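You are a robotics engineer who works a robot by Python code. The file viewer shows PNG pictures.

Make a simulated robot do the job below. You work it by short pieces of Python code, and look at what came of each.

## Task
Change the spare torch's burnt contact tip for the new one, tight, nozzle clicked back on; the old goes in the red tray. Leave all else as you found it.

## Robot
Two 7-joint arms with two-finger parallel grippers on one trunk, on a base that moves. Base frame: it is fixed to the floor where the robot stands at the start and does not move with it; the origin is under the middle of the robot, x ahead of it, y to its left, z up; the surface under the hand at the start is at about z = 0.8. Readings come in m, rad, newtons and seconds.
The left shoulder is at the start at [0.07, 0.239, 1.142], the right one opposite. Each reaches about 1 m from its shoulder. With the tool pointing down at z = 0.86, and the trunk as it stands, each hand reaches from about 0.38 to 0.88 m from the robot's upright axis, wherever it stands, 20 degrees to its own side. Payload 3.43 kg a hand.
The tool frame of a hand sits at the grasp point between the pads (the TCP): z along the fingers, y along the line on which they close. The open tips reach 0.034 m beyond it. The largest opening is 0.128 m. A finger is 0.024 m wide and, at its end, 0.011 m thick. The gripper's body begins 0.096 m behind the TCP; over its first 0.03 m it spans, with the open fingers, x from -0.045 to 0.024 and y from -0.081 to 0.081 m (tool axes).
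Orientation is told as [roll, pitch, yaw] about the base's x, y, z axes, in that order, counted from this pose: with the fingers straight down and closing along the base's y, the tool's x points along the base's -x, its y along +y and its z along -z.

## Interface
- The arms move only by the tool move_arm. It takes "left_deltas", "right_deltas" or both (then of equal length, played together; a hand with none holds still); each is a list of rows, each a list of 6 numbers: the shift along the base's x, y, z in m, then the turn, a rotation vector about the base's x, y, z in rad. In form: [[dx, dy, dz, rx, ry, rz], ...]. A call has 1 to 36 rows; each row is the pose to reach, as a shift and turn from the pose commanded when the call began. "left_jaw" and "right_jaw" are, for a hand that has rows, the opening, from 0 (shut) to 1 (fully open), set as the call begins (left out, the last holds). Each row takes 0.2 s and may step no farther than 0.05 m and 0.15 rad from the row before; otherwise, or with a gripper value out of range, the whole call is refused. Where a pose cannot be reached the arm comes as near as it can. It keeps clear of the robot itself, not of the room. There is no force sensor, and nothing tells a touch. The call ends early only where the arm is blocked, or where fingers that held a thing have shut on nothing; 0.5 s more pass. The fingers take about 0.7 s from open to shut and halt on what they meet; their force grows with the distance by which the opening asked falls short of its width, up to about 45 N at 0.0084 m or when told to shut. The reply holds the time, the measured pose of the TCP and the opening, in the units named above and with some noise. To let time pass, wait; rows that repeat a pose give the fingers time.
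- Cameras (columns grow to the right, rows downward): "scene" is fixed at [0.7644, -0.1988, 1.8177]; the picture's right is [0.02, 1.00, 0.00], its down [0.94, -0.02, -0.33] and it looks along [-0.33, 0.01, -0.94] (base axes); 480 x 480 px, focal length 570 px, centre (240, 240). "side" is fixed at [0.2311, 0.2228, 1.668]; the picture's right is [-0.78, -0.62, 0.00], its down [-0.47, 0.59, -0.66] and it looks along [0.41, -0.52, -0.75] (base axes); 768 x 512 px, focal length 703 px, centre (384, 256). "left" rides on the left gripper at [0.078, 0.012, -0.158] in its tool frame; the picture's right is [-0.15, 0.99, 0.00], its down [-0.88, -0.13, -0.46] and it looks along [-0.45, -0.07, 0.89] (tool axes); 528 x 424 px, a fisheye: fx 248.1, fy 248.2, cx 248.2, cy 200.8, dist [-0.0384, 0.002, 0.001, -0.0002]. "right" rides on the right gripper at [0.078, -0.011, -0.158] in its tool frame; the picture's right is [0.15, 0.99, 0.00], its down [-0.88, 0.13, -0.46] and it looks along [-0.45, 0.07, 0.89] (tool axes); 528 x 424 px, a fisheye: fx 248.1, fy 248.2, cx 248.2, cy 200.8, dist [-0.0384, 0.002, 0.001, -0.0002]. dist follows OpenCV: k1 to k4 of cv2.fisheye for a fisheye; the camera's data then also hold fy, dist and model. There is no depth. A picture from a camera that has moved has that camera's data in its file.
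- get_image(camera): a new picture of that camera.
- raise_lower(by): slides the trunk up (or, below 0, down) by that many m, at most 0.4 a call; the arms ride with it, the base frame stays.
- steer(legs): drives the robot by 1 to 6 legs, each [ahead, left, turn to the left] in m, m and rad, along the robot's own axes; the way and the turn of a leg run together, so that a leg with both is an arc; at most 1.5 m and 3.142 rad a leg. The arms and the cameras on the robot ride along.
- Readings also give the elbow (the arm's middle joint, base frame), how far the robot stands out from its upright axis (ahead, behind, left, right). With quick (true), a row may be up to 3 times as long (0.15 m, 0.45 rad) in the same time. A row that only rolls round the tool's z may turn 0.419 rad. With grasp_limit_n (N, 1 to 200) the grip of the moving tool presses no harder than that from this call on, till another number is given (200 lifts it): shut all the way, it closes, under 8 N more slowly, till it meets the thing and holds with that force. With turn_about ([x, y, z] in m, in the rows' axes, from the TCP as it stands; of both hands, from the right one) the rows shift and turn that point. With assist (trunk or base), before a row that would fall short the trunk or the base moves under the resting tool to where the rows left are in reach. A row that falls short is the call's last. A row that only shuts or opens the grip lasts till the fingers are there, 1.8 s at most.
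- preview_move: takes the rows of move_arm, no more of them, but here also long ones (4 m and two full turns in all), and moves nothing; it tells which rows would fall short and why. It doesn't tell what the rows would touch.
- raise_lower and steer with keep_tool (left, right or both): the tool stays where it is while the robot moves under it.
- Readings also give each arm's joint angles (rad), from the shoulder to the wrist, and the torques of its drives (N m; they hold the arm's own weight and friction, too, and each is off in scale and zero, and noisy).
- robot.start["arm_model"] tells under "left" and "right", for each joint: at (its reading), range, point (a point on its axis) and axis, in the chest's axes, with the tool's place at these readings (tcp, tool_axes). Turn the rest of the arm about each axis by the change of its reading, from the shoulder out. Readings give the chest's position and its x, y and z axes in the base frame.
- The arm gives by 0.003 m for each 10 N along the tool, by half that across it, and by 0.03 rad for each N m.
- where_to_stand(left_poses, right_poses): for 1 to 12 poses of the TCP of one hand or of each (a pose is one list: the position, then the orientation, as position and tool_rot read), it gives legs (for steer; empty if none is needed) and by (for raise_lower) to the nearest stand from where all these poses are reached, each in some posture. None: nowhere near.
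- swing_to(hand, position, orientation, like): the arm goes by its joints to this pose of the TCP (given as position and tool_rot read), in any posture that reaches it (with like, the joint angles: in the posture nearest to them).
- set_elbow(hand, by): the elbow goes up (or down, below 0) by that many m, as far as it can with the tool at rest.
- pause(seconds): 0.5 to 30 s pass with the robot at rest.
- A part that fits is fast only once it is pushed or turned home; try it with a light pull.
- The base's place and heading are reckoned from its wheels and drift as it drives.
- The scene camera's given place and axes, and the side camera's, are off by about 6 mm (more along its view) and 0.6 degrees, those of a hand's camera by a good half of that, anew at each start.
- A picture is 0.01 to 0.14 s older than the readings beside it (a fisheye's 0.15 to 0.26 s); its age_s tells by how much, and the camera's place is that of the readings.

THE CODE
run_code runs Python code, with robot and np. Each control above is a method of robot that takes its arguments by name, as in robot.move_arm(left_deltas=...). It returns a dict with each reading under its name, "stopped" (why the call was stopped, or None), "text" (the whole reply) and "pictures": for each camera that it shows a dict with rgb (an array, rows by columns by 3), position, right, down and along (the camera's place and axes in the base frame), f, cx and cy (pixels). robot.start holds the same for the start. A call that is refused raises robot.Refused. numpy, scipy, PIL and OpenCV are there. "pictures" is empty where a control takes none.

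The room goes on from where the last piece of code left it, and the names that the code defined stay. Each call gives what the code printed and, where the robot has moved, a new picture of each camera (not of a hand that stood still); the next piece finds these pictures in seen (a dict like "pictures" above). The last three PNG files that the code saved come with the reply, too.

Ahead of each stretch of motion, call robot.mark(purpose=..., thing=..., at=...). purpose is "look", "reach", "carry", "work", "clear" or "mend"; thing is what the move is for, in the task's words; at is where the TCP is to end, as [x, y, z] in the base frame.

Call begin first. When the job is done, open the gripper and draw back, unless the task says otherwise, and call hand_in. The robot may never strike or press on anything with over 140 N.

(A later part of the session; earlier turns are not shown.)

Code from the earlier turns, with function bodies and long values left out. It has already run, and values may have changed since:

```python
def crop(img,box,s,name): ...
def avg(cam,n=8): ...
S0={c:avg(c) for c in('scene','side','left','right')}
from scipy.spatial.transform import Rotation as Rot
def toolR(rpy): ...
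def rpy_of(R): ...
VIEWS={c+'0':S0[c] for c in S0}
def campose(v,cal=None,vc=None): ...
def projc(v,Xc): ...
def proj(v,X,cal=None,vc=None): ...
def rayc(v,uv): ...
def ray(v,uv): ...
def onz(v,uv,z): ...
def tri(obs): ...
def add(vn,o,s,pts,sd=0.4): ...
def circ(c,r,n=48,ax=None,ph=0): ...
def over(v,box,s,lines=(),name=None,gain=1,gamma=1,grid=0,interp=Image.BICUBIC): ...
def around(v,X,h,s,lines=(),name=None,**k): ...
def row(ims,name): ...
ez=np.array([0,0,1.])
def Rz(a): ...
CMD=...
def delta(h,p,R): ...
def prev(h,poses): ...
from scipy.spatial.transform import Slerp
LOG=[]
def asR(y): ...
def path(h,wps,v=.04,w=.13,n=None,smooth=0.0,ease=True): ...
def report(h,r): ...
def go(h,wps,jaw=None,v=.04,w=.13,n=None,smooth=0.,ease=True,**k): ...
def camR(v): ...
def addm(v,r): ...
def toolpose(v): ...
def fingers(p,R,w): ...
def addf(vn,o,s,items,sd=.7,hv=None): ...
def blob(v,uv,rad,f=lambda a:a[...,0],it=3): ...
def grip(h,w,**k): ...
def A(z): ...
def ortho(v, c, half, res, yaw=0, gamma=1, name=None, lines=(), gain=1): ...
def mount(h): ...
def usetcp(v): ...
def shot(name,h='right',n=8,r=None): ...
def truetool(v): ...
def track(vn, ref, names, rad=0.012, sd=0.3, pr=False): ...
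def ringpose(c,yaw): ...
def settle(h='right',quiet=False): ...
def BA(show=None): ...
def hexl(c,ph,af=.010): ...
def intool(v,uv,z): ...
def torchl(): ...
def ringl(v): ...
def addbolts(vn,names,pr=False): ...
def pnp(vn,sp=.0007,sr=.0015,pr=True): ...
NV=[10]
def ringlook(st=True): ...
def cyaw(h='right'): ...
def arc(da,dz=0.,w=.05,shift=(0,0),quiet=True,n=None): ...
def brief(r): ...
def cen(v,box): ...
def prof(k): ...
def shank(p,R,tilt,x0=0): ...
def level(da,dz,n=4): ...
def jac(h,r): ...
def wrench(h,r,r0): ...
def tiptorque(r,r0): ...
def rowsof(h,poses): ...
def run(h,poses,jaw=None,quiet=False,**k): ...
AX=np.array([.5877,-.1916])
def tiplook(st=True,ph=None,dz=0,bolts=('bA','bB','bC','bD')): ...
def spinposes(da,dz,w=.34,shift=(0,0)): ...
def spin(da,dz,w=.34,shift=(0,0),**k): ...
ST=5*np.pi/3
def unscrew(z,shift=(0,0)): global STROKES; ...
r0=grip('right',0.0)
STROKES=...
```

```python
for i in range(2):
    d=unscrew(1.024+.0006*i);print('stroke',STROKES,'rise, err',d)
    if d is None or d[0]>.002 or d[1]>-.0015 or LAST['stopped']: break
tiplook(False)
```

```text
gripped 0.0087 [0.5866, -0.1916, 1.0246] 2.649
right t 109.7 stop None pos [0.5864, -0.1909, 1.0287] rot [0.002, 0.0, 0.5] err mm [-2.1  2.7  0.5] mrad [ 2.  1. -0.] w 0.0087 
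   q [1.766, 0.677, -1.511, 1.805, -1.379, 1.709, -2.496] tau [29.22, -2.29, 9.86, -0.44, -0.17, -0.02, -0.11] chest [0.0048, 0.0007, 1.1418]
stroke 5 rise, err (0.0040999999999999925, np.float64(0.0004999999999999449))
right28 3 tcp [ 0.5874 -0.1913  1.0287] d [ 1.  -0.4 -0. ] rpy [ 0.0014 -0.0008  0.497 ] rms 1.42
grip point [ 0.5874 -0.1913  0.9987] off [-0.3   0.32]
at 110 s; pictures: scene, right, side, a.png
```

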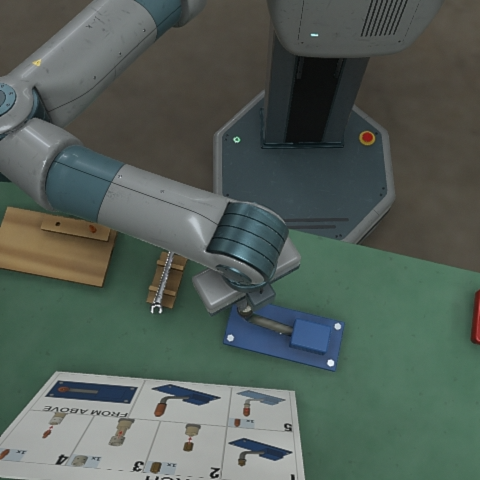

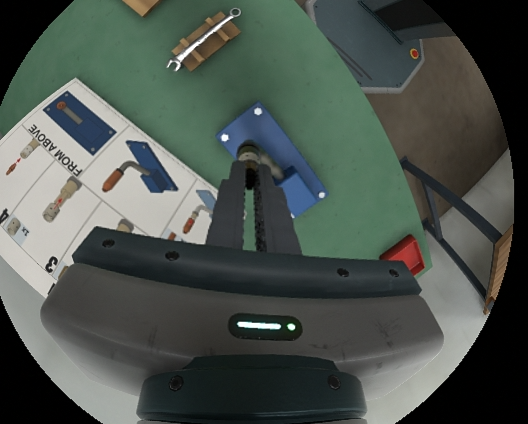

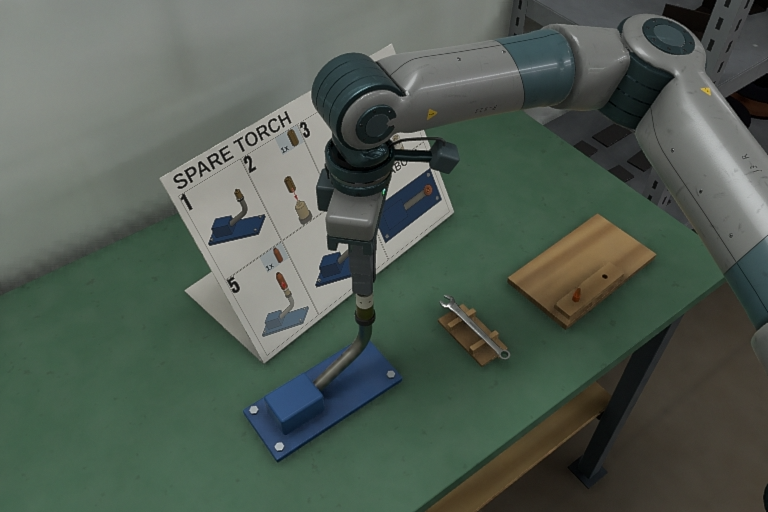

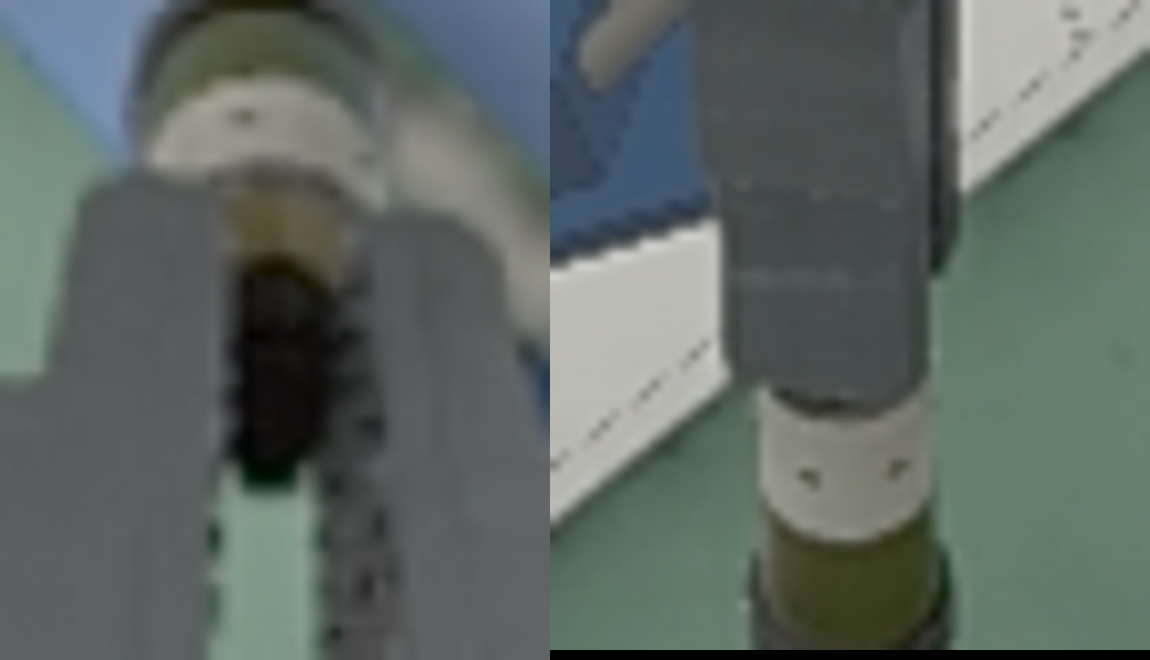

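```python
VIEWS['leftP']=v=shot('leftP','left')
row([over(v,(70,135,160,225),6),over(S0['left'],(320,70,410,160),6)],'a.png')
p,R=CMD['right']
wp=[(p+[0,0,.045],R),((.588,.05,1.04),.5),((.588,.275,.93),.5),((.588,.28,.85),.5)]
r=prev('right',wp)
```

```text
right hand would fall short: row 3, 4 (row 3: joint 2 at its end (1 is at the shoulder); short by 0.006 m and 0.0 rad; no clear posture reaches the last pose from here; it does with the base 0.1 m ahead and 0.0 to the left; it does with the tool turned by [0.244, -0.07, 0.0] rad about the base axes; with assist the robot looks for a place from which the rows are in reach)
at 110 s; pictures: scene, side, a.png
```

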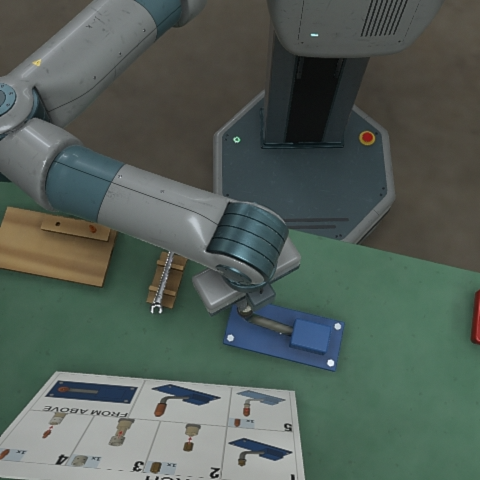

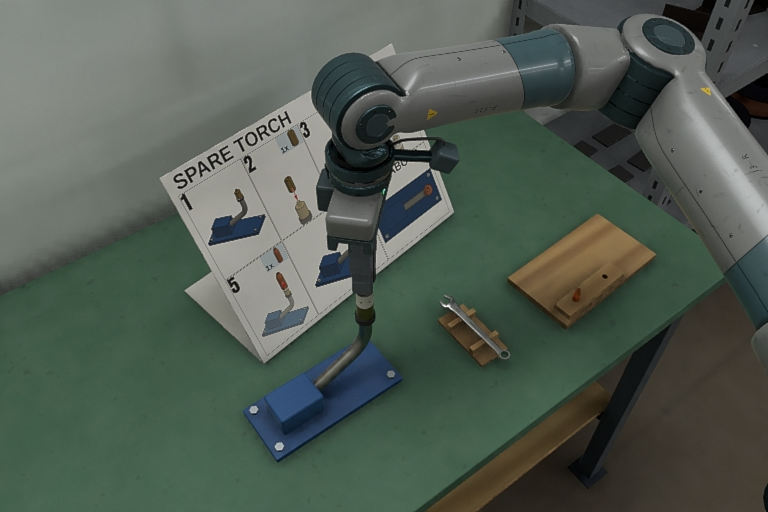

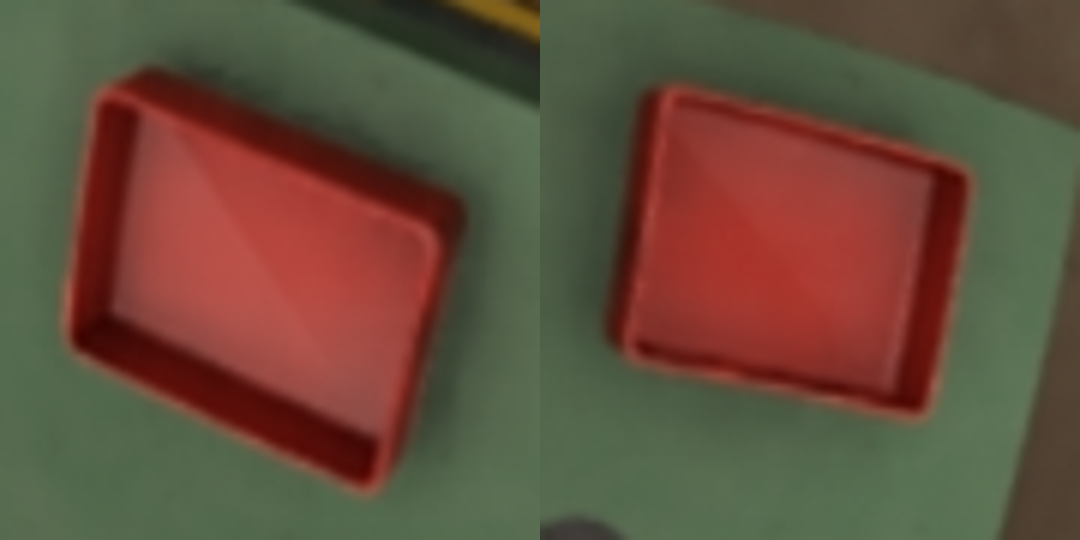

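```python
for a,b in [((97,93),(665,88)),((440,232),(972,170)),((374,493),(927,418)),((68,345),(625,355)),((112,315),None),((378,435),(893,390))]:
    if b: print(tri([('leftP',(70+a[0]/6,135+a[1]/6)),('left0',(320+(b[0]-540)/6,70+b[1]/6))]))
def lean(a,y): return Rot.from_rotvec([a,0,0]).as_matrix()@asR(y)
p,R=CMD['right']
for a,y in[(.25,.5),(.35,.5),(.25,1.0),(.35,1.0)]:
    Rt=lean(a,y);e=np.array([.588,.268,.805])-Rt@[0,0,.046]
    wp=[(p+[0,0,.045],R),((.588,.05,1.04),lean(a/2,(y+.5)/2)),(e+[0,-.005,.08],Rt),(e,Rt)];print(a,y,e);r=prev('right',wp)
```

```text
[0.5346 0.2352 0.8262]
[0.5628 0.3599 0.8249]
[0.6571 0.3369 0.826 ]
[0.6274 0.2135 0.8244]
[0.6491 0.3309 0.8071]
0.25 0.5 [0.588  0.2566 0.8496]
every row is in reach
0.35 0.5 [0.588  0.2522 0.8482]
every row is in reach
0.25 1.0 [0.588  0.2566 0.8496]
every row is in reach
0.35 1.0 [0.588  0.2522 0.8482]
every row is in reach
at 110 s; pictures: scene, side
```

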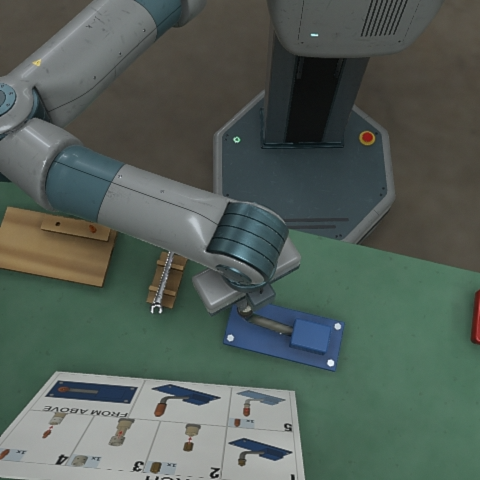

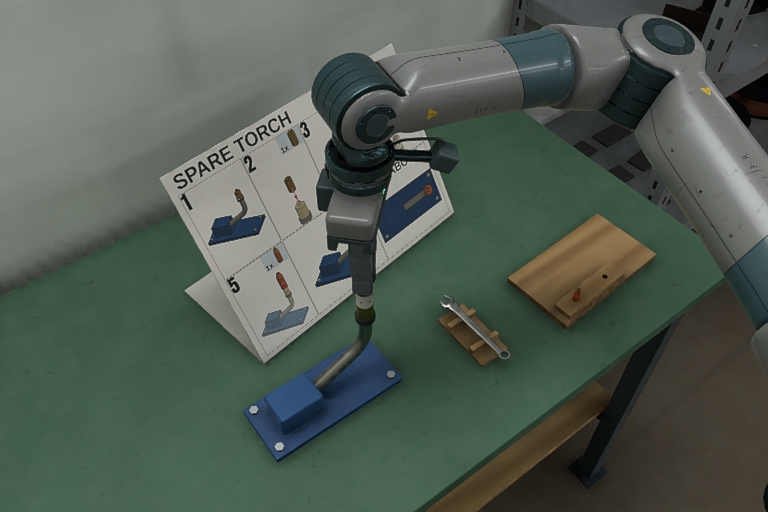

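```python
Rt=lean(.33,.7);eT=np.array([.594,.277,.807])-Rt@[0,0,.046]
robot.mark(purpose='carry',thing='burnt contact tip',at=eT.tolist())
p,R=CMD['right']
r=run('right',[(p+[0,0,z],R) for z in(.003,.009,.018,.03)]);tiplook()
v=VIEWS['right%d'%NV[0]];s=VIEWS['side%d'%NV[0]];p,R=truetool(v)
row([over(s,(345,255,385,315),14,[p+R@[0,0,z] for z in(.034,.0375,.045)]+[A(.983)],gamma=.6),over(s,(345,255,385,315),14,gamma=.6)],'b.png')
```

```text
right t 111.0 stop None pos [0.5869, -0.191, 1.0579] rot [0.002, 0.0, 0.498] err mm [-1.6  2.6 -0.3] mrad [ 2.  1. -2.] w 0.0087 
   q [1.82, 0.667, -1.508, 1.777, -1.332, 1.738, -2.505] tau [29.76, -2.21, 9.85, -0.9, -0.04, 0.01, -0.15] chest [0.0046, 0.0008, 1.1413]
right t 111.5 stop None pos [0.5871, -0.191, 1.0579] rot [0.002, 0.0, 0.498] err mm [-1.4  2.6 -0.3] mrad [ 2.  1. -2.] w 0.0087 
   q [1.82, 0.667, -1.508, 1.777, -1.332, 1.738, -2.505] tau [29.56, -2.15, 9.93, -0.66, -0.11, -0.12, -0.09] chest [0.0047, 0.0007, 1.1413]
right29 3 tcp [ 0.5869 -0.1912  1.058 ] d [-0.2 -0.2  0.1] rpy [0.002  0.0002 0.4983] rms 0.27
grip point [ 0.5869 -0.1911  1.028 ] off [-0.81  0.46]
at 112 s; pictures: scene, right, side, a.png, b.png
```

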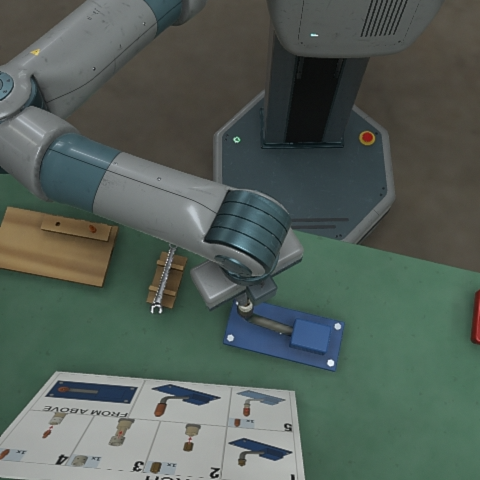

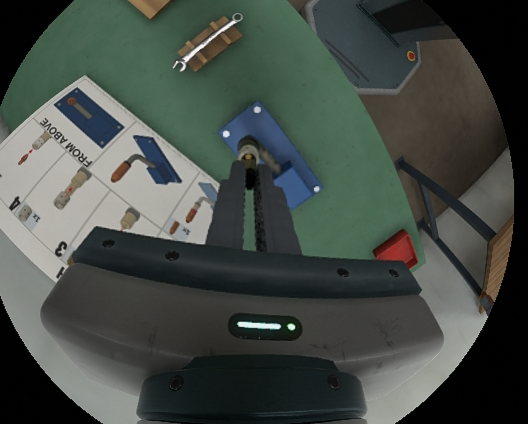

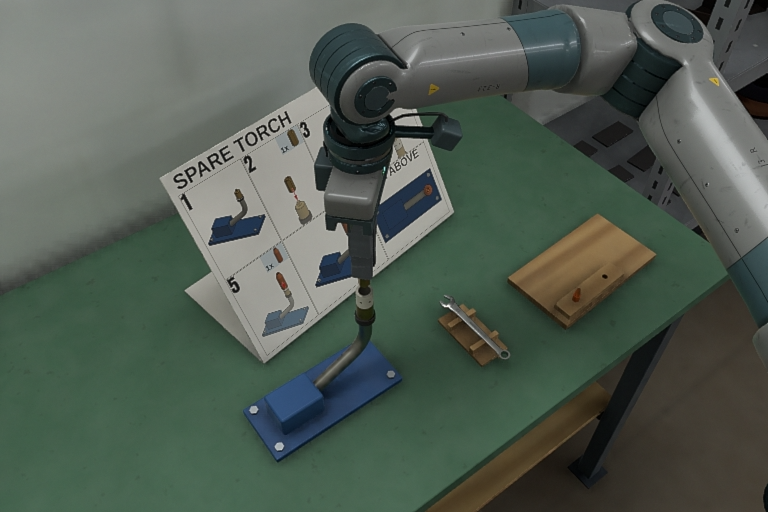

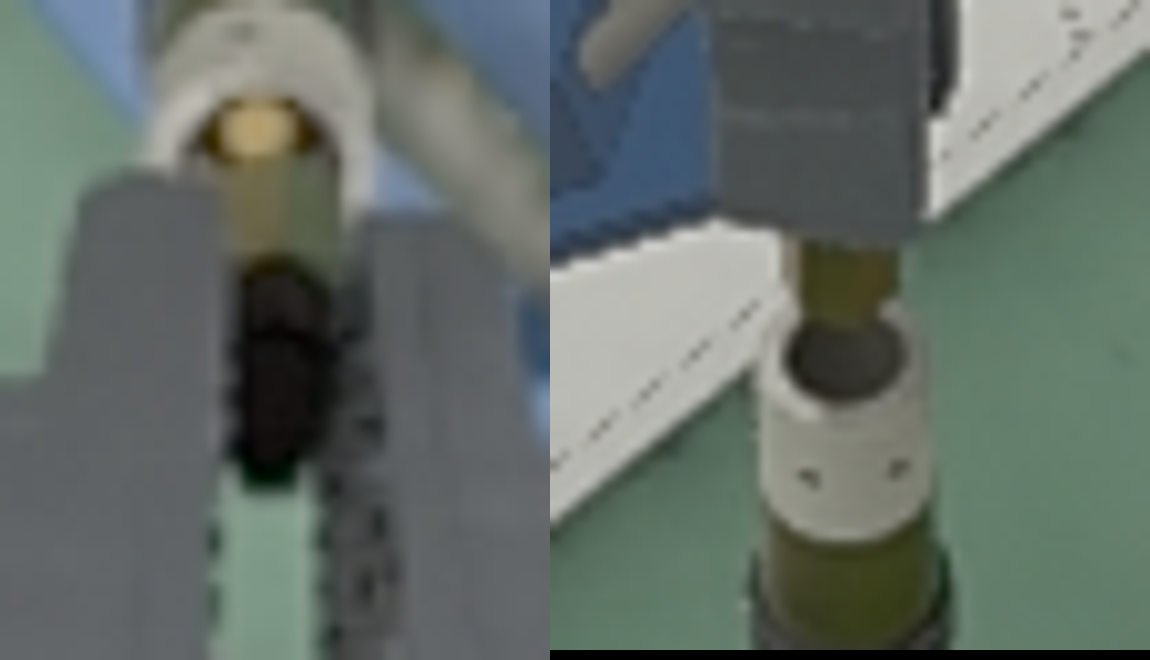

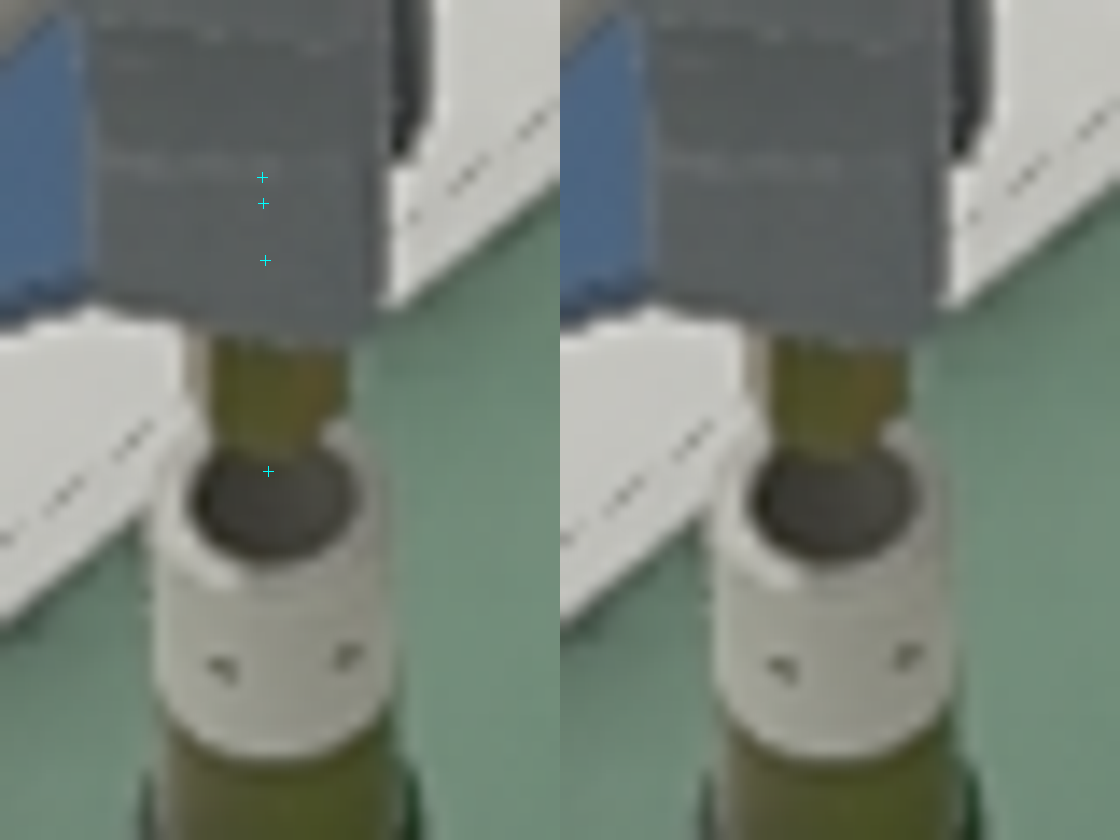

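```python
def sideR(az,pitch=0.):
    d=np.array([np.cos(az),np.sin(az),0]);return np.stack([ez,np.cross(d,ez),d],1)
def prev2(L,Rr):
    return robot.preview_move(left_deltas=[delta('left',p,asR(y)) for p,y in L],right_deltas=[delta('right',p,asR(y)) for p,y in Rr])['text']
NP=np.array([.74,.20,.853]);cur=tuple(CMD['right'])
def test(spot,az):
    spot=np.array(spot);Rl=sideR(az);d=Rl[:,2];lp=spot-.02*d;rp=spot+[0,0,.053];yr=az+np.pi/3
    L=[(NP+[0,0,.1],1.0),(NP+[0,0,.1],1.0),(lp-.07*d,Rl),(lp,Rl),(lp,Rl),(lp,Rl),(lp,Rl)]
    Rr=[(cur[0]+[0,0,.03],cur[1]),(rp,yr),(rp,yr),(rp,yr),(rp+[0,0,.05],yr),(eT+[0,-.01,.1],Rt),(eT,Rt)]
    print(spot,az,prev2(L,Rr))
for spot,az in[((.54,.02,.93),-1.2),((.52,-.03,.93),-.8),((.52,-.03,.93),-1.2),((.52,-.03,.93),-.4),((.50,-.08,.93),-1.0)]: test(spot,az)
v=VIEWS['right29'];s=VIEWS['side29'];p,R=truetool(v)
def hexT(p,R,z,af,ph=0,o=(0,0)): return circ(p+R@[o[0],o[1],z],af/np.sqrt(3),6,ax=R,ph=ph)
L=[hexT(p,R,.038,.013),hexT(p,R,.064,.013)]
row([over(s,(345,255,385,315),14,L,gamma=.6),over(v,(230,140,270,200),14,L+[p+R@[0,0,.013],(hexT(p,R,.028,.010),(255,0,0))],gamma=.6)],'b.png')
```

```text
[0.54 0.02 0.93] -1.2 every row is in reach
[ 0.52 -0.03  0.93] -0.8 left hand would fall short: row 3 (row 3: joint 4, 5 at its end (1 is at the shoulder); short by 0.009 m and 0.052 rad; another posture of the arm reaches the last pose; with assist the robot looks for a place from which the rows are in reach)
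[ 0.52 -0.03  0.93] -1.2 every row is in reach
[ 0.52 -0.03  0.93] -0.4 left hand would fall short: row 3, 4, 5, 6, 7 (row 3: joint 4, 5 at its end (1 is at the shoulder); short by 0.099 m and 0.611 rad; another posture of the arm reaches the last pose; with assist the robot looks for a place from which the rows are in reach)
[ 0.5  -0.08  0.93] -1.0 every row is in reach
at 112 s; pictures: scene, side, b.png
```

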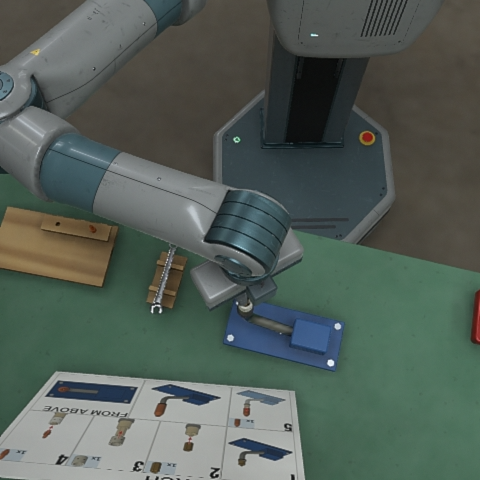

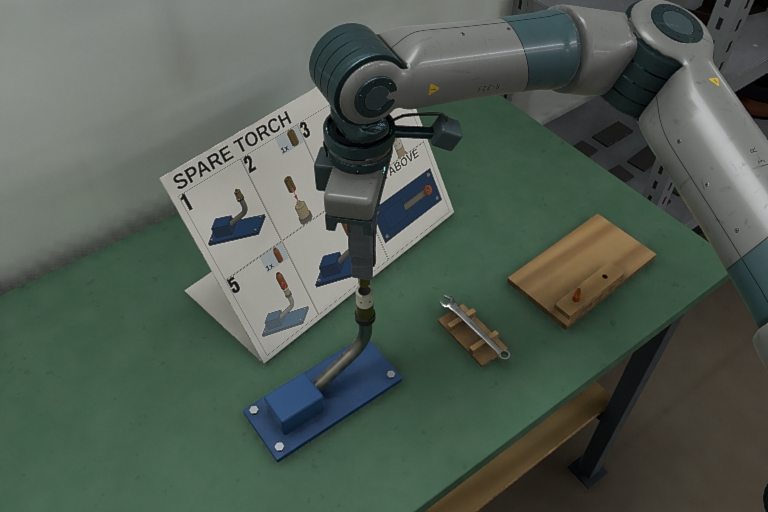

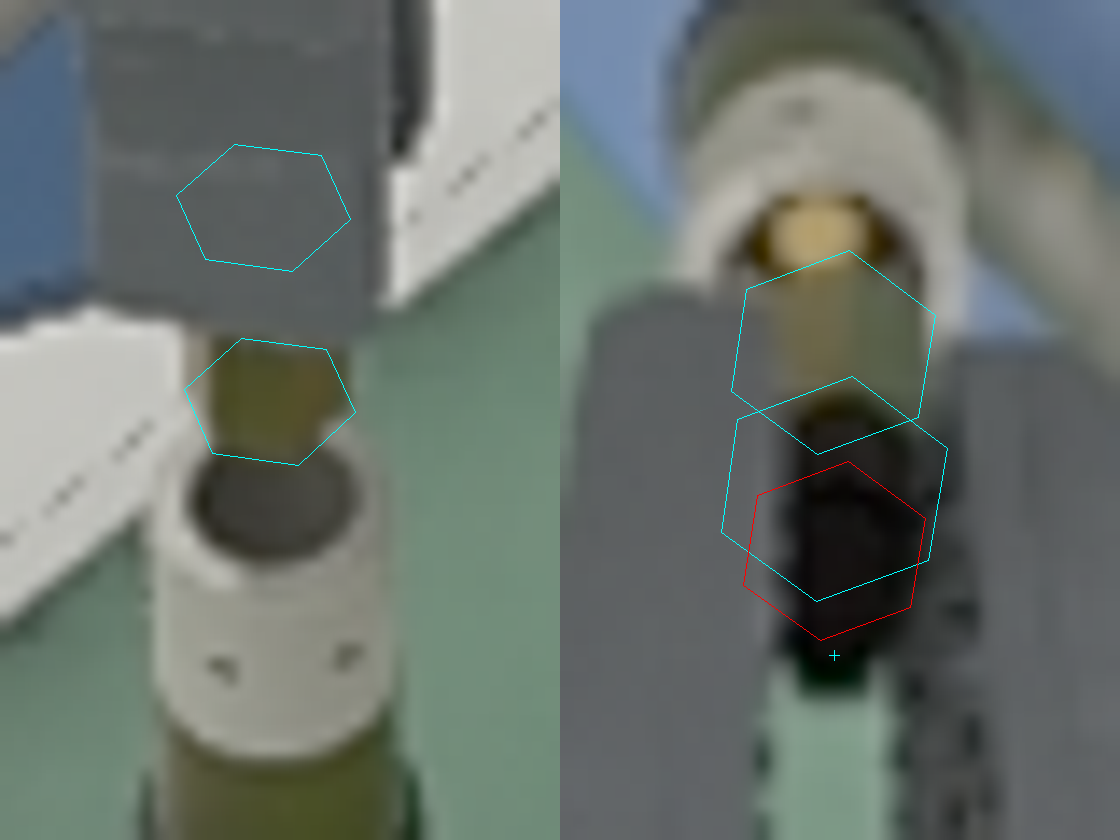

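```python
NP=np.array([.76,.12,.853])
wp=[((.73,.16,.97),.95),(NP+[0,0,.06],1.0),(NP+[0,0,.007],1.0)]
r=prev('left',wp)
robot.mark(purpose='mend',thing='nozzle',at=NP.tolist())
r=go('left',wp,smooth=.6,grasp_limit_n=200);settle('left')
v=shot('left30','left');addbolts('left30',['bC','bD'],True);p,R=pnp('left30')
s=VIEWS['side30']=avg('side',3);b=p+R@[0,0,.053]
row([around(s,b,40,8,[circ(b,.014),circ(b*[1,1,0]+[0,0,.798],.014)],gamma=.7),over(v,(200,130,300,250),5,gamma=.7)],'a.png')
# table height from the foot of the board and the stand's plate
print(tri([('right7',(0+972/7,65+945/7)),('side0',(430+389/5,205+382/5))]),tri([('right7',(935/7,65+97/7)),('side0',(430+679/5,205+624/5))]))
```

```text
every row is in reach
left t 116.2 stop None pos [0.7569, 0.121, 0.862] rot [0.004, 0.001, 1.001] err mm [-3.1  1.   2. ] mrad [1. 4. 1.] w 0.0278 
   q [1.545, 0.288, -1.644, 1.056, -1.555, 1.491, -1.374] tau [43.87, -1.68, 8.81, 0.25, 0.08, 0.5, 0.17] chest [0.0056, -0.0015, 1.1414]
left t 116.7 stop None pos [0.7573, 0.1205, 0.8615] rot [0.005, 0.0, 1.001] err mm [-2.7  0.5  1.5] mrad [3. 4. 1.] w 0.0278 
   q [1.545, 0.286, -1.644, 1.052, -1.555, 1.489, -1.374] tau [43.29, -1.84, 8.67, 0.13, -0.05, 0.45, 0.19] chest [0.0056, -0.0016, 1.1414]
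Traceback (most recent call last):
  File "code56", line 7, in <module>
    v=shot('left30','left');addbolts('left30',['bC','bD'],True);p,R=pnp('left30')
                                                                    ~~~^^^^^^^^^^
  File "code27", line 15, in pnp
    s=least_squares(lambda x:np.concatenate([((proj(v,X,None,x)-U)/S).ravel(),(x[:3]+np.cross(x[3:],a))/sp,x[3:]/sr]),np.zeros(6),x_scale=1e-3)
  File "code27", line 15, in <lambda>
    s=least_squares(lambda x:np.concatenate([((proj(v,X,None,x)-U)/S).ravel(),(x[:3]+np.cross(x[3:],a))/sp,x[3:]/sr]),np.zeros(6),x_scale=1e-3)
                                               ~~~~^^^^^^^^^^^^
  File "code4", line 27, in proj
    p,R=campose(v,cal,vc); return projc(v,(np.asarray(X,float)-p)@R)
                                           ~~~~~~~~~~~~~~~~~~~^~
ValueError: operands could not be broadcast together with shapes (0,) (3,)
at 117 s; pictures: scene, left, side
```

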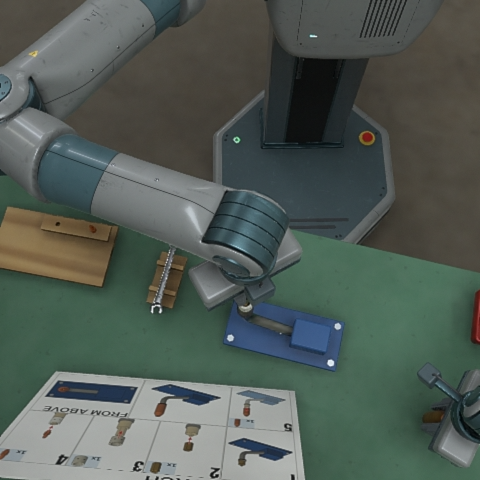

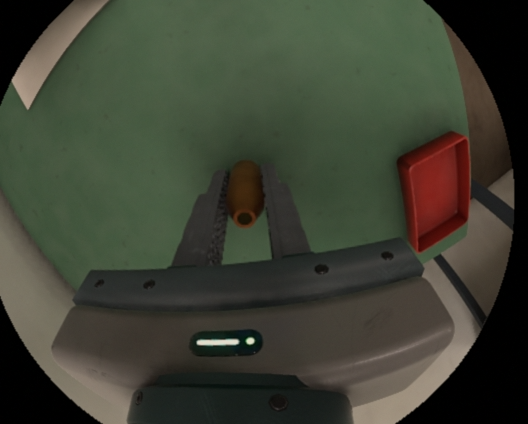

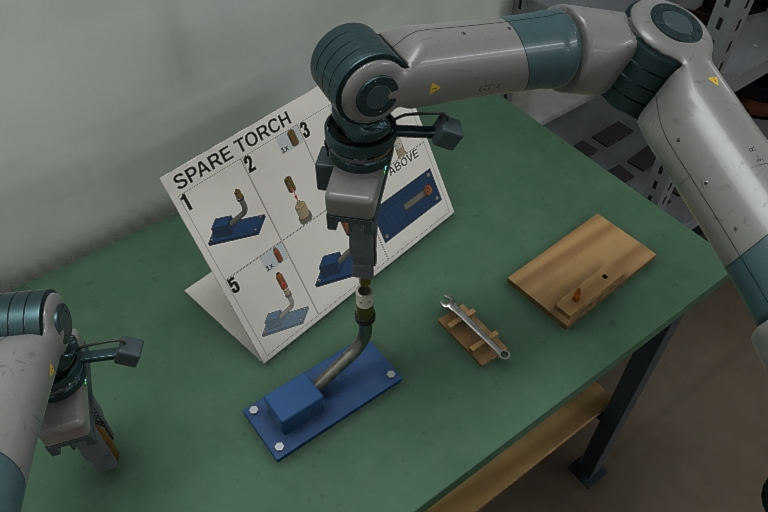

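```python
b0=[LAST,LOG[-1][3]]
for dz in(.011,.002,.002):
    r=go('left',[(CMD['left'][0]-[0,0,dz],CMD['left'][1])],v=.005);w=wrench('left',r,b0);print(w)
    if w[2]<-2.5: break
```

```text
left t 118.0 stop None pos [0.7589, 0.1208, 0.8486] rot [0.005, 0.0, 1.001] err mm [-1.1  0.8 -0.4] mrad [3. 4. 1.] w 0.0278 
   q [1.529, 0.286, -1.649, 1.047, -1.564, 1.475, -1.377] tau [43.31, -2.19, 8.5, 0.23, 0.08, 0.33, 0.21] chest [0.0057, -0.0016, 1.1414]
[ 0.6967 -0.7737 -0.8589  0.0526  0.099   0.0305]
left t 118.6 stop None pos [0.7588, 0.1215, 0.8493] rot [0.005, 0.0, 1.001] err mm [-1.2  1.5  2.3] mrad [3. 4. 1.] w 0.0278 
   q [1.527, 0.286, -1.649, 1.049, -1.564, 1.473, -1.375] tau [43.94, -2.37, 8.24, -0.15, 0.01, 0.29, -0.04] chest [0.0057, -0.0016, 1.1414]
[ 4.2848 -1.2675 -0.927   0.2042  0.8806 -0.2184]
left t 119.0 stop None pos [0.7589, 0.1214, 0.849] rot [0.005, 0.0, 1.001] err mm [-1.1  1.4  4. ] mrad [3. 4. 1.] w 0.0278 
   q [1.527, 0.284, -1.649, 1.047, -1.564, 1.473, -1.377] tau [41.91, -2.66, 7.89, -0.7, -0.04, 0.14, 0.1] chest [0.0055, -0.0016, 1.1414]
[ 7.9803 -2.5869 -3.7675  0.4295  1.6021 -0.0768]
at 119 s; pictures: scene, left, side
```

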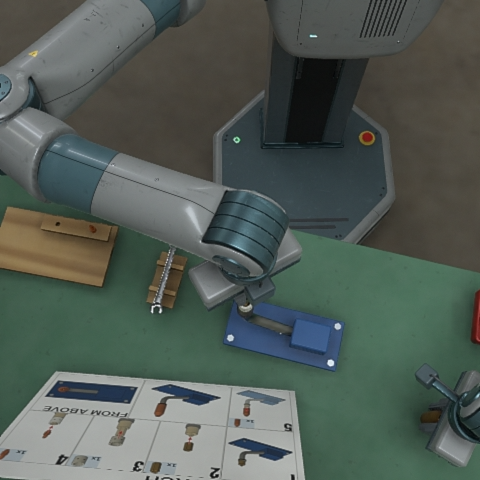

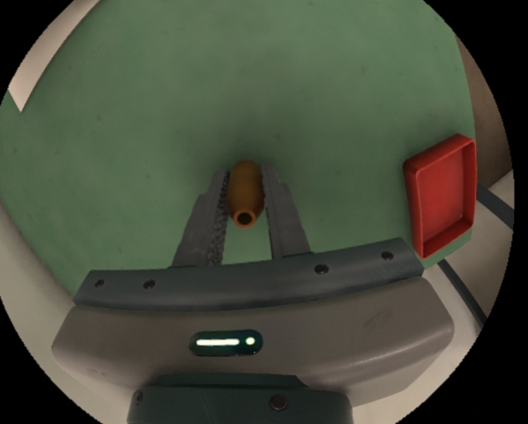

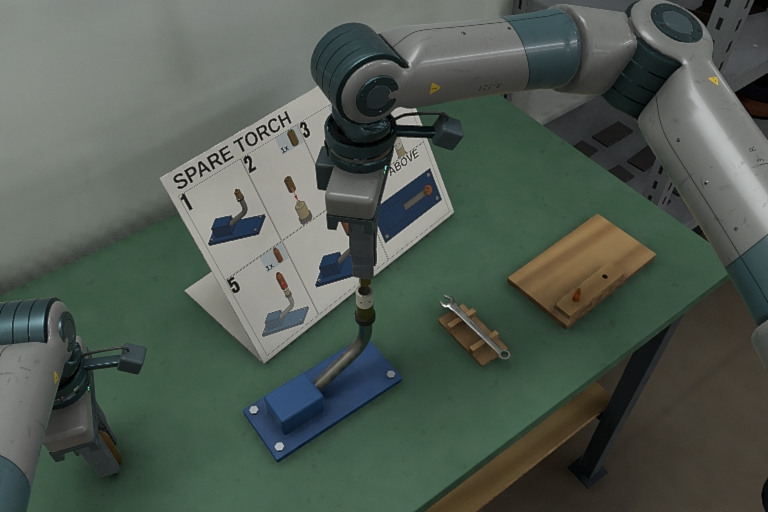

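```python
NOZ_TAB=(CMD['left'][0].copy(),CMD['left'][1].copy(),np.array(LAST['left_position']))
robot.mark(purpose='clear',thing='nozzle',at=[.76,.12,.95])
run('left',[(CMD['left'][0]+[0,0,.002],CMD['left'][1])],quiet=True);grip('left',.05,quiet=True)
go('left',[(CMD['left'][0]+[0,0,.095],CMD['left'][1])],v=.035,quiet=True)
SPOT=np.array([.52,-.03,.935]);AZ=-1.2;Rl=sideR(AZ);dl=Rl[:,2];lp=SPOT-.018*dl;rp=SPOT+[0,0,.053]
robot.mark(purpose='mend',thing='burnt contact tip with its holder',at=rp.tolist())
p,R=CMD['right']
go('right',[(p+[-.005,.02,.014],.35),(rp+[.02,-.05,.06],-.7),(rp+[.001,-.002,0],AZ)],smooth=.6,grasp_limit_n=200)
wp=[(lp-.06*dl+[.06,.03,.04],Slerp([0,1],Rot.from_matrix([CMD['left'][1],Rl]))(.72).as_matrix()),(lp-.05*dl,Rl)]
poses=path('left',wp,smooth=.8);t=robot.preview_move(left_deltas=rowsof('left',poses))['text'];print(t)
if t.startswith('every'):
    robot.mark(purpose='mend',thing='tip holder',at=lp.tolist())
    run('left',poses,jaw=.04);settle('left');report('right',LAST);print(LAST['left_elbow'])
    vl=shot('left31','left');vr=shot('right31')
    row([over(vl,(190,100,310,240),6,gamma=.7),over(vr,(200,110,300,250),6,gamma=.7)],'a.png')
```

```text
right t 125.1 stop None pos [0.5203, -0.0306, 0.988] rot [-0.002, 0.0, -1.198] err mm [-0.7  1.4 -0. ] mrad [-1.  2.  2.] w 0.0087 
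   q [1.862, 0.368, -1.698, 1.918, -1.325, 1.461, -0.426] tau [29.19, -0.79, 9.11, -1.01, -0.04, -0.11, -0.01] chest [0.0055, 0.0002, 1.1414]
every row is in reach
left t 129.6 stop None pos [0.494, 0.034, 0.9361] rot [1.685, 1.563, -2.658] err mm [-1.4  0.6  1.1] mrad [-4.  7. -1.] w 0.0397 
   q [0.599, 0.881, -1.028, 2.264, -1.97, 0.143, -0.208] tau [20.66, 9.81, 8.38, 8.42, -0.24, -0.7, 0.21] chest [0.0051, 0.0013, 1.1418]
left t 130.1 stop None pos [0.4942, 0.0336, 0.936] rot [1.721, 1.565, -2.622] err mm [-1.2  0.2  1. ] mrad [-3.  5. -1.] w 0.0397 
   q [0.597, 0.88, -1.026, 2.264, -1.97, 0.143, -0.208] tau [21.7, 10.37, 8.03, 8.06, 0.16, -0.52, 0.23] chest [0.0051, 0.0014, 1.1418]
right t 130.1 stop None pos [0.5201, -0.0296, 0.9894] rot [-0.002, 0.0, -1.198] err mm [-0.9  2.4  1.4] mrad [-1.  2.  2.] w 0.0087 
   q [1.861, 0.368, -1.7, 1.913, -1.326, 1.461, -0.431] tau [29.86, -0.58, 9.68, -0.85, -0.05, -0.14, -0.07] chest [0.0051, 0.0014, 1.1418]
[0.2498, 0.5514, 0.9078]
at 130 s; pictures: scene, right, left, side, a.png
```

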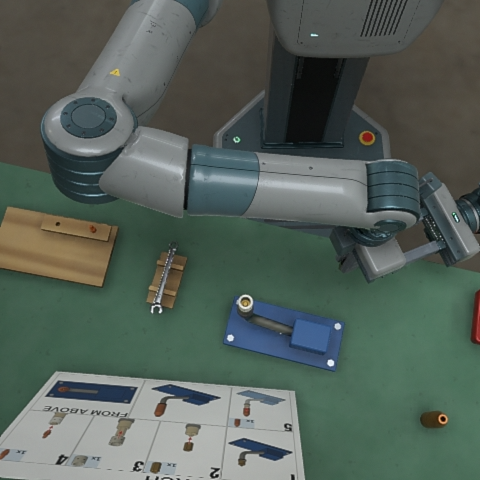

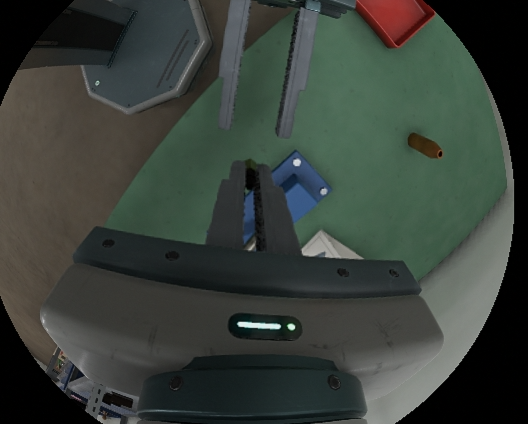

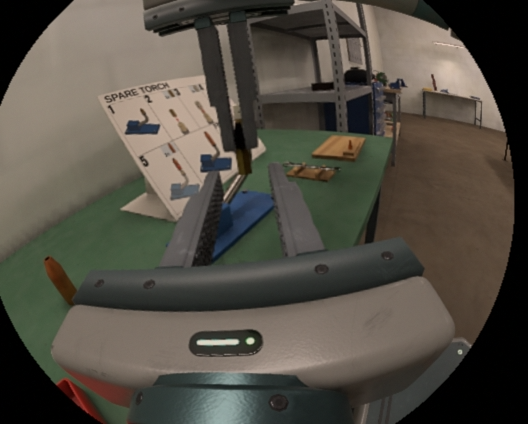

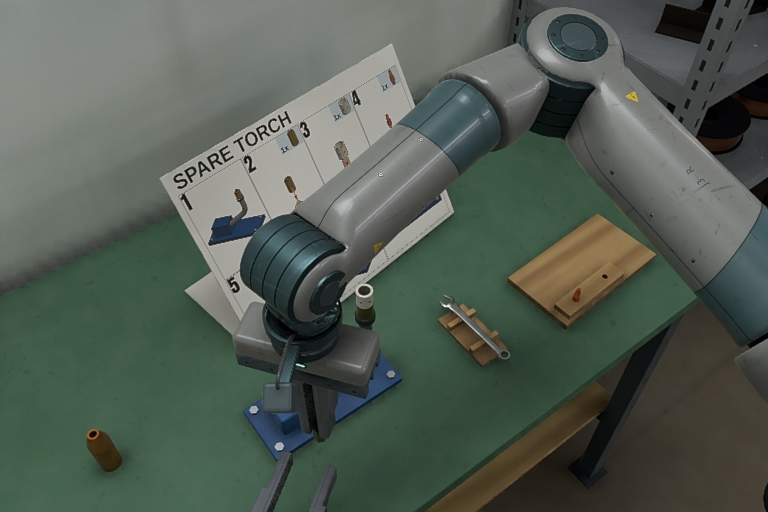

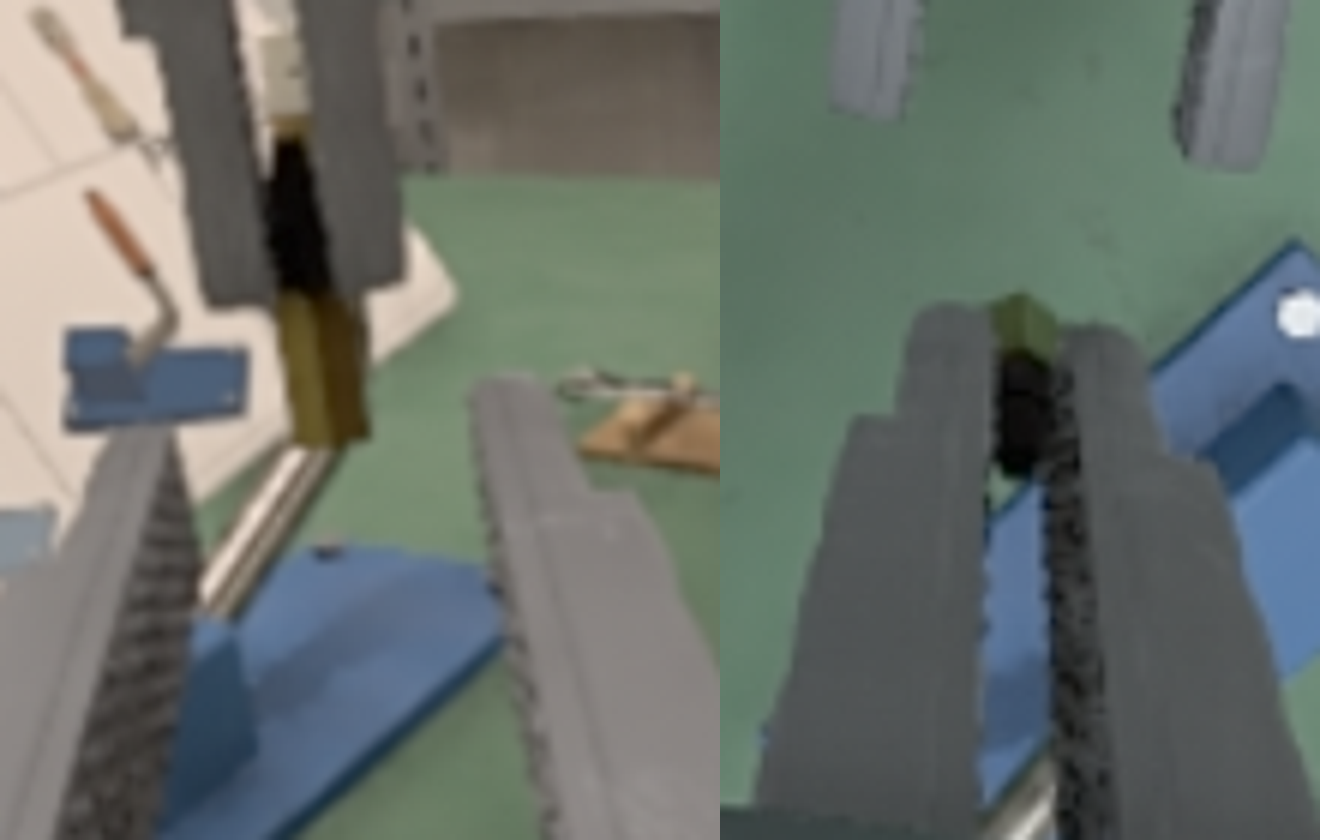

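```python
pl,RL=truetool(vl);pr,RR=truetool(vr)
def asm(pr,RR): return [hexT(pr,RR,.038,.013),hexT(pr,RR,.064,.013),pr+RR@[0,0,.013]]
row([over(vl,(210,110,290,200),8,asm(pr,RR)+[(x,(255,0,0)) for x in fingers(pr,RR,.0087)],gamma=.7),over(vr,(215,100,300,190),8,[(x,(255,0,0)) for x in fingers(pl,RL,.0397)],gamma=.7)],'a.png')
for z in(.038,.064): print(RL.T@(pr+RR@[0,0,z]-pl))
```

```text
[ 0.0153 -0.0012  0.0683]
[-0.0107 -0.0013  0.0683]
at 130 s; pictures: a.png
```

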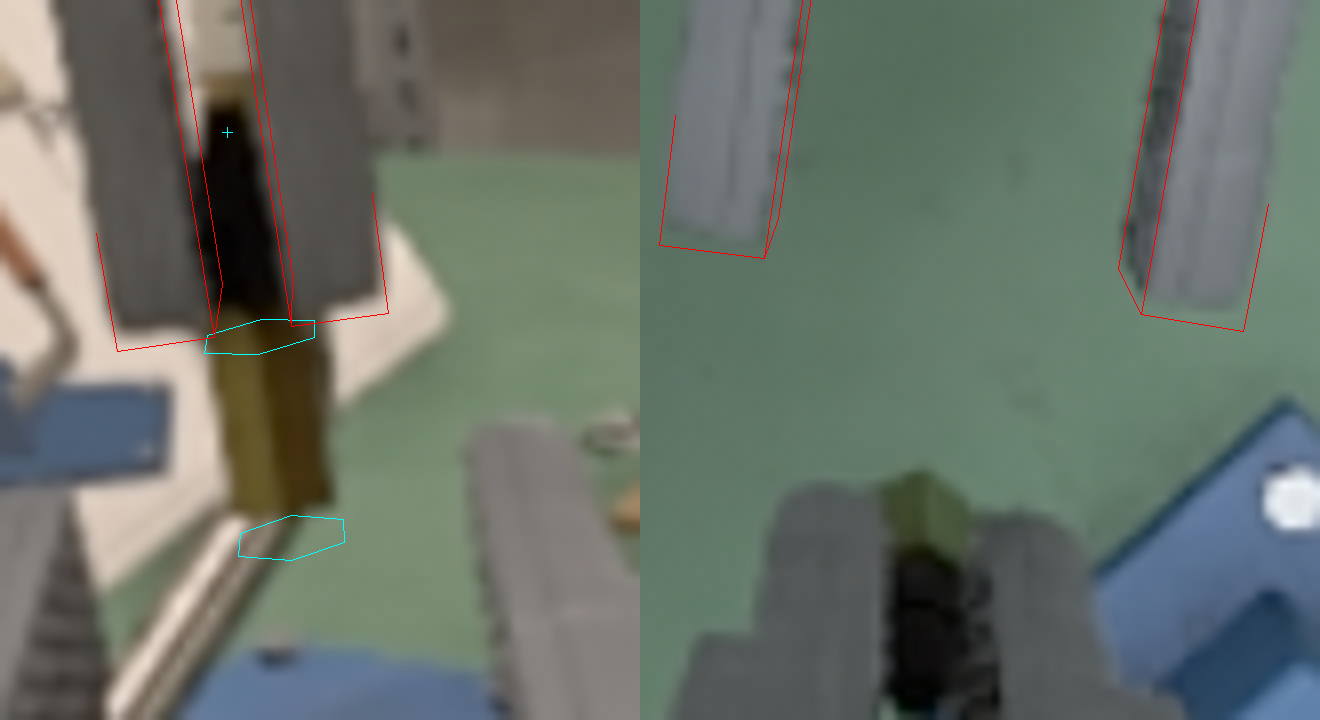

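```python
p,R=CMD['left']
r=go('left',[(p+R@[.0022,-.0012,.050],R)],v=.02);settle('left');report('right',LAST)
def both(n):
    vl=shot('left%d'%n,'left');vr=shot('right%d'%n);pl,RL=truetool(vl);pr,RR=truetool(vr)
    print('right axis in left tool',RL.T@(pr+RR@[0,0,.036]-pl),RL.T@RR[:,2])
    return vl,vr,pl,RL,pr,RR
vl,vr,pl,RL,pr,RR=both(32)
row([over(vl,(210,120,290,220),8,[(x,(255,0,0)) for x in fingers(pl,RL,.0397)]+[pl+np.array([[.012,-.02,.018],[.012,.02,.018],[-.012,.02,.018],[-.012,-.02,.018],[.012,-.02,.018]])@RL.T],gamma=.7),over(vr,(205,110,300,210),8,gamma=.7)],'a.png')
```

```text
left t 131.6 stop None pos [0.5136, -0.0131, 0.9387] rot [1.738, 1.564, -2.605] err mm [-1.  -0.3  1.5] mrad [-3.  6. -1.] w 0.0397 
   q [0.571, 0.709, -0.942, 2.213, -2.105, 0.286, -0.119] tau [22.06, 7.19, 7.32, 8.35, -0.02, -0.56, 0.16] chest [0.0053, 0.0006, 1.1438]
left t 132.1 stop None pos [0.5135, -0.013, 0.9386] rot [1.691, 1.564, -2.651] err mm [-1.1 -0.2  1.4] mrad [-3.  6. -0.] w 0.0397 
   q [0.569, 0.709, -0.941, 2.213, -2.107, 0.288, -0.117] tau [21.67, 7.49, 6.77, 9.33, 0.0, -0.76, 0.17] chest [0.0053, 0.0007, 1.1437]
right t 132.1 stop None pos [0.5201, -0.0299, 0.9894] rot [-0.002, 0.0, -1.198] err mm [-0.9  2.1  1.4] mrad [-1.  2.  2.] w 0.0087 
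   q [1.859, 0.368, -1.7, 1.915, -1.326, 1.461, -0.431] tau [29.73, -0.51, 9.78, -0.87, -0.1, -0.15, -0.09] chest [0.0053, 0.0007, 1.1437]
right axis in left tool [0.0148 0.0001 0.0182] [-1.     -0.0047 -0.0008]
at 132 s; pictures: scene, left, side, a.png
```

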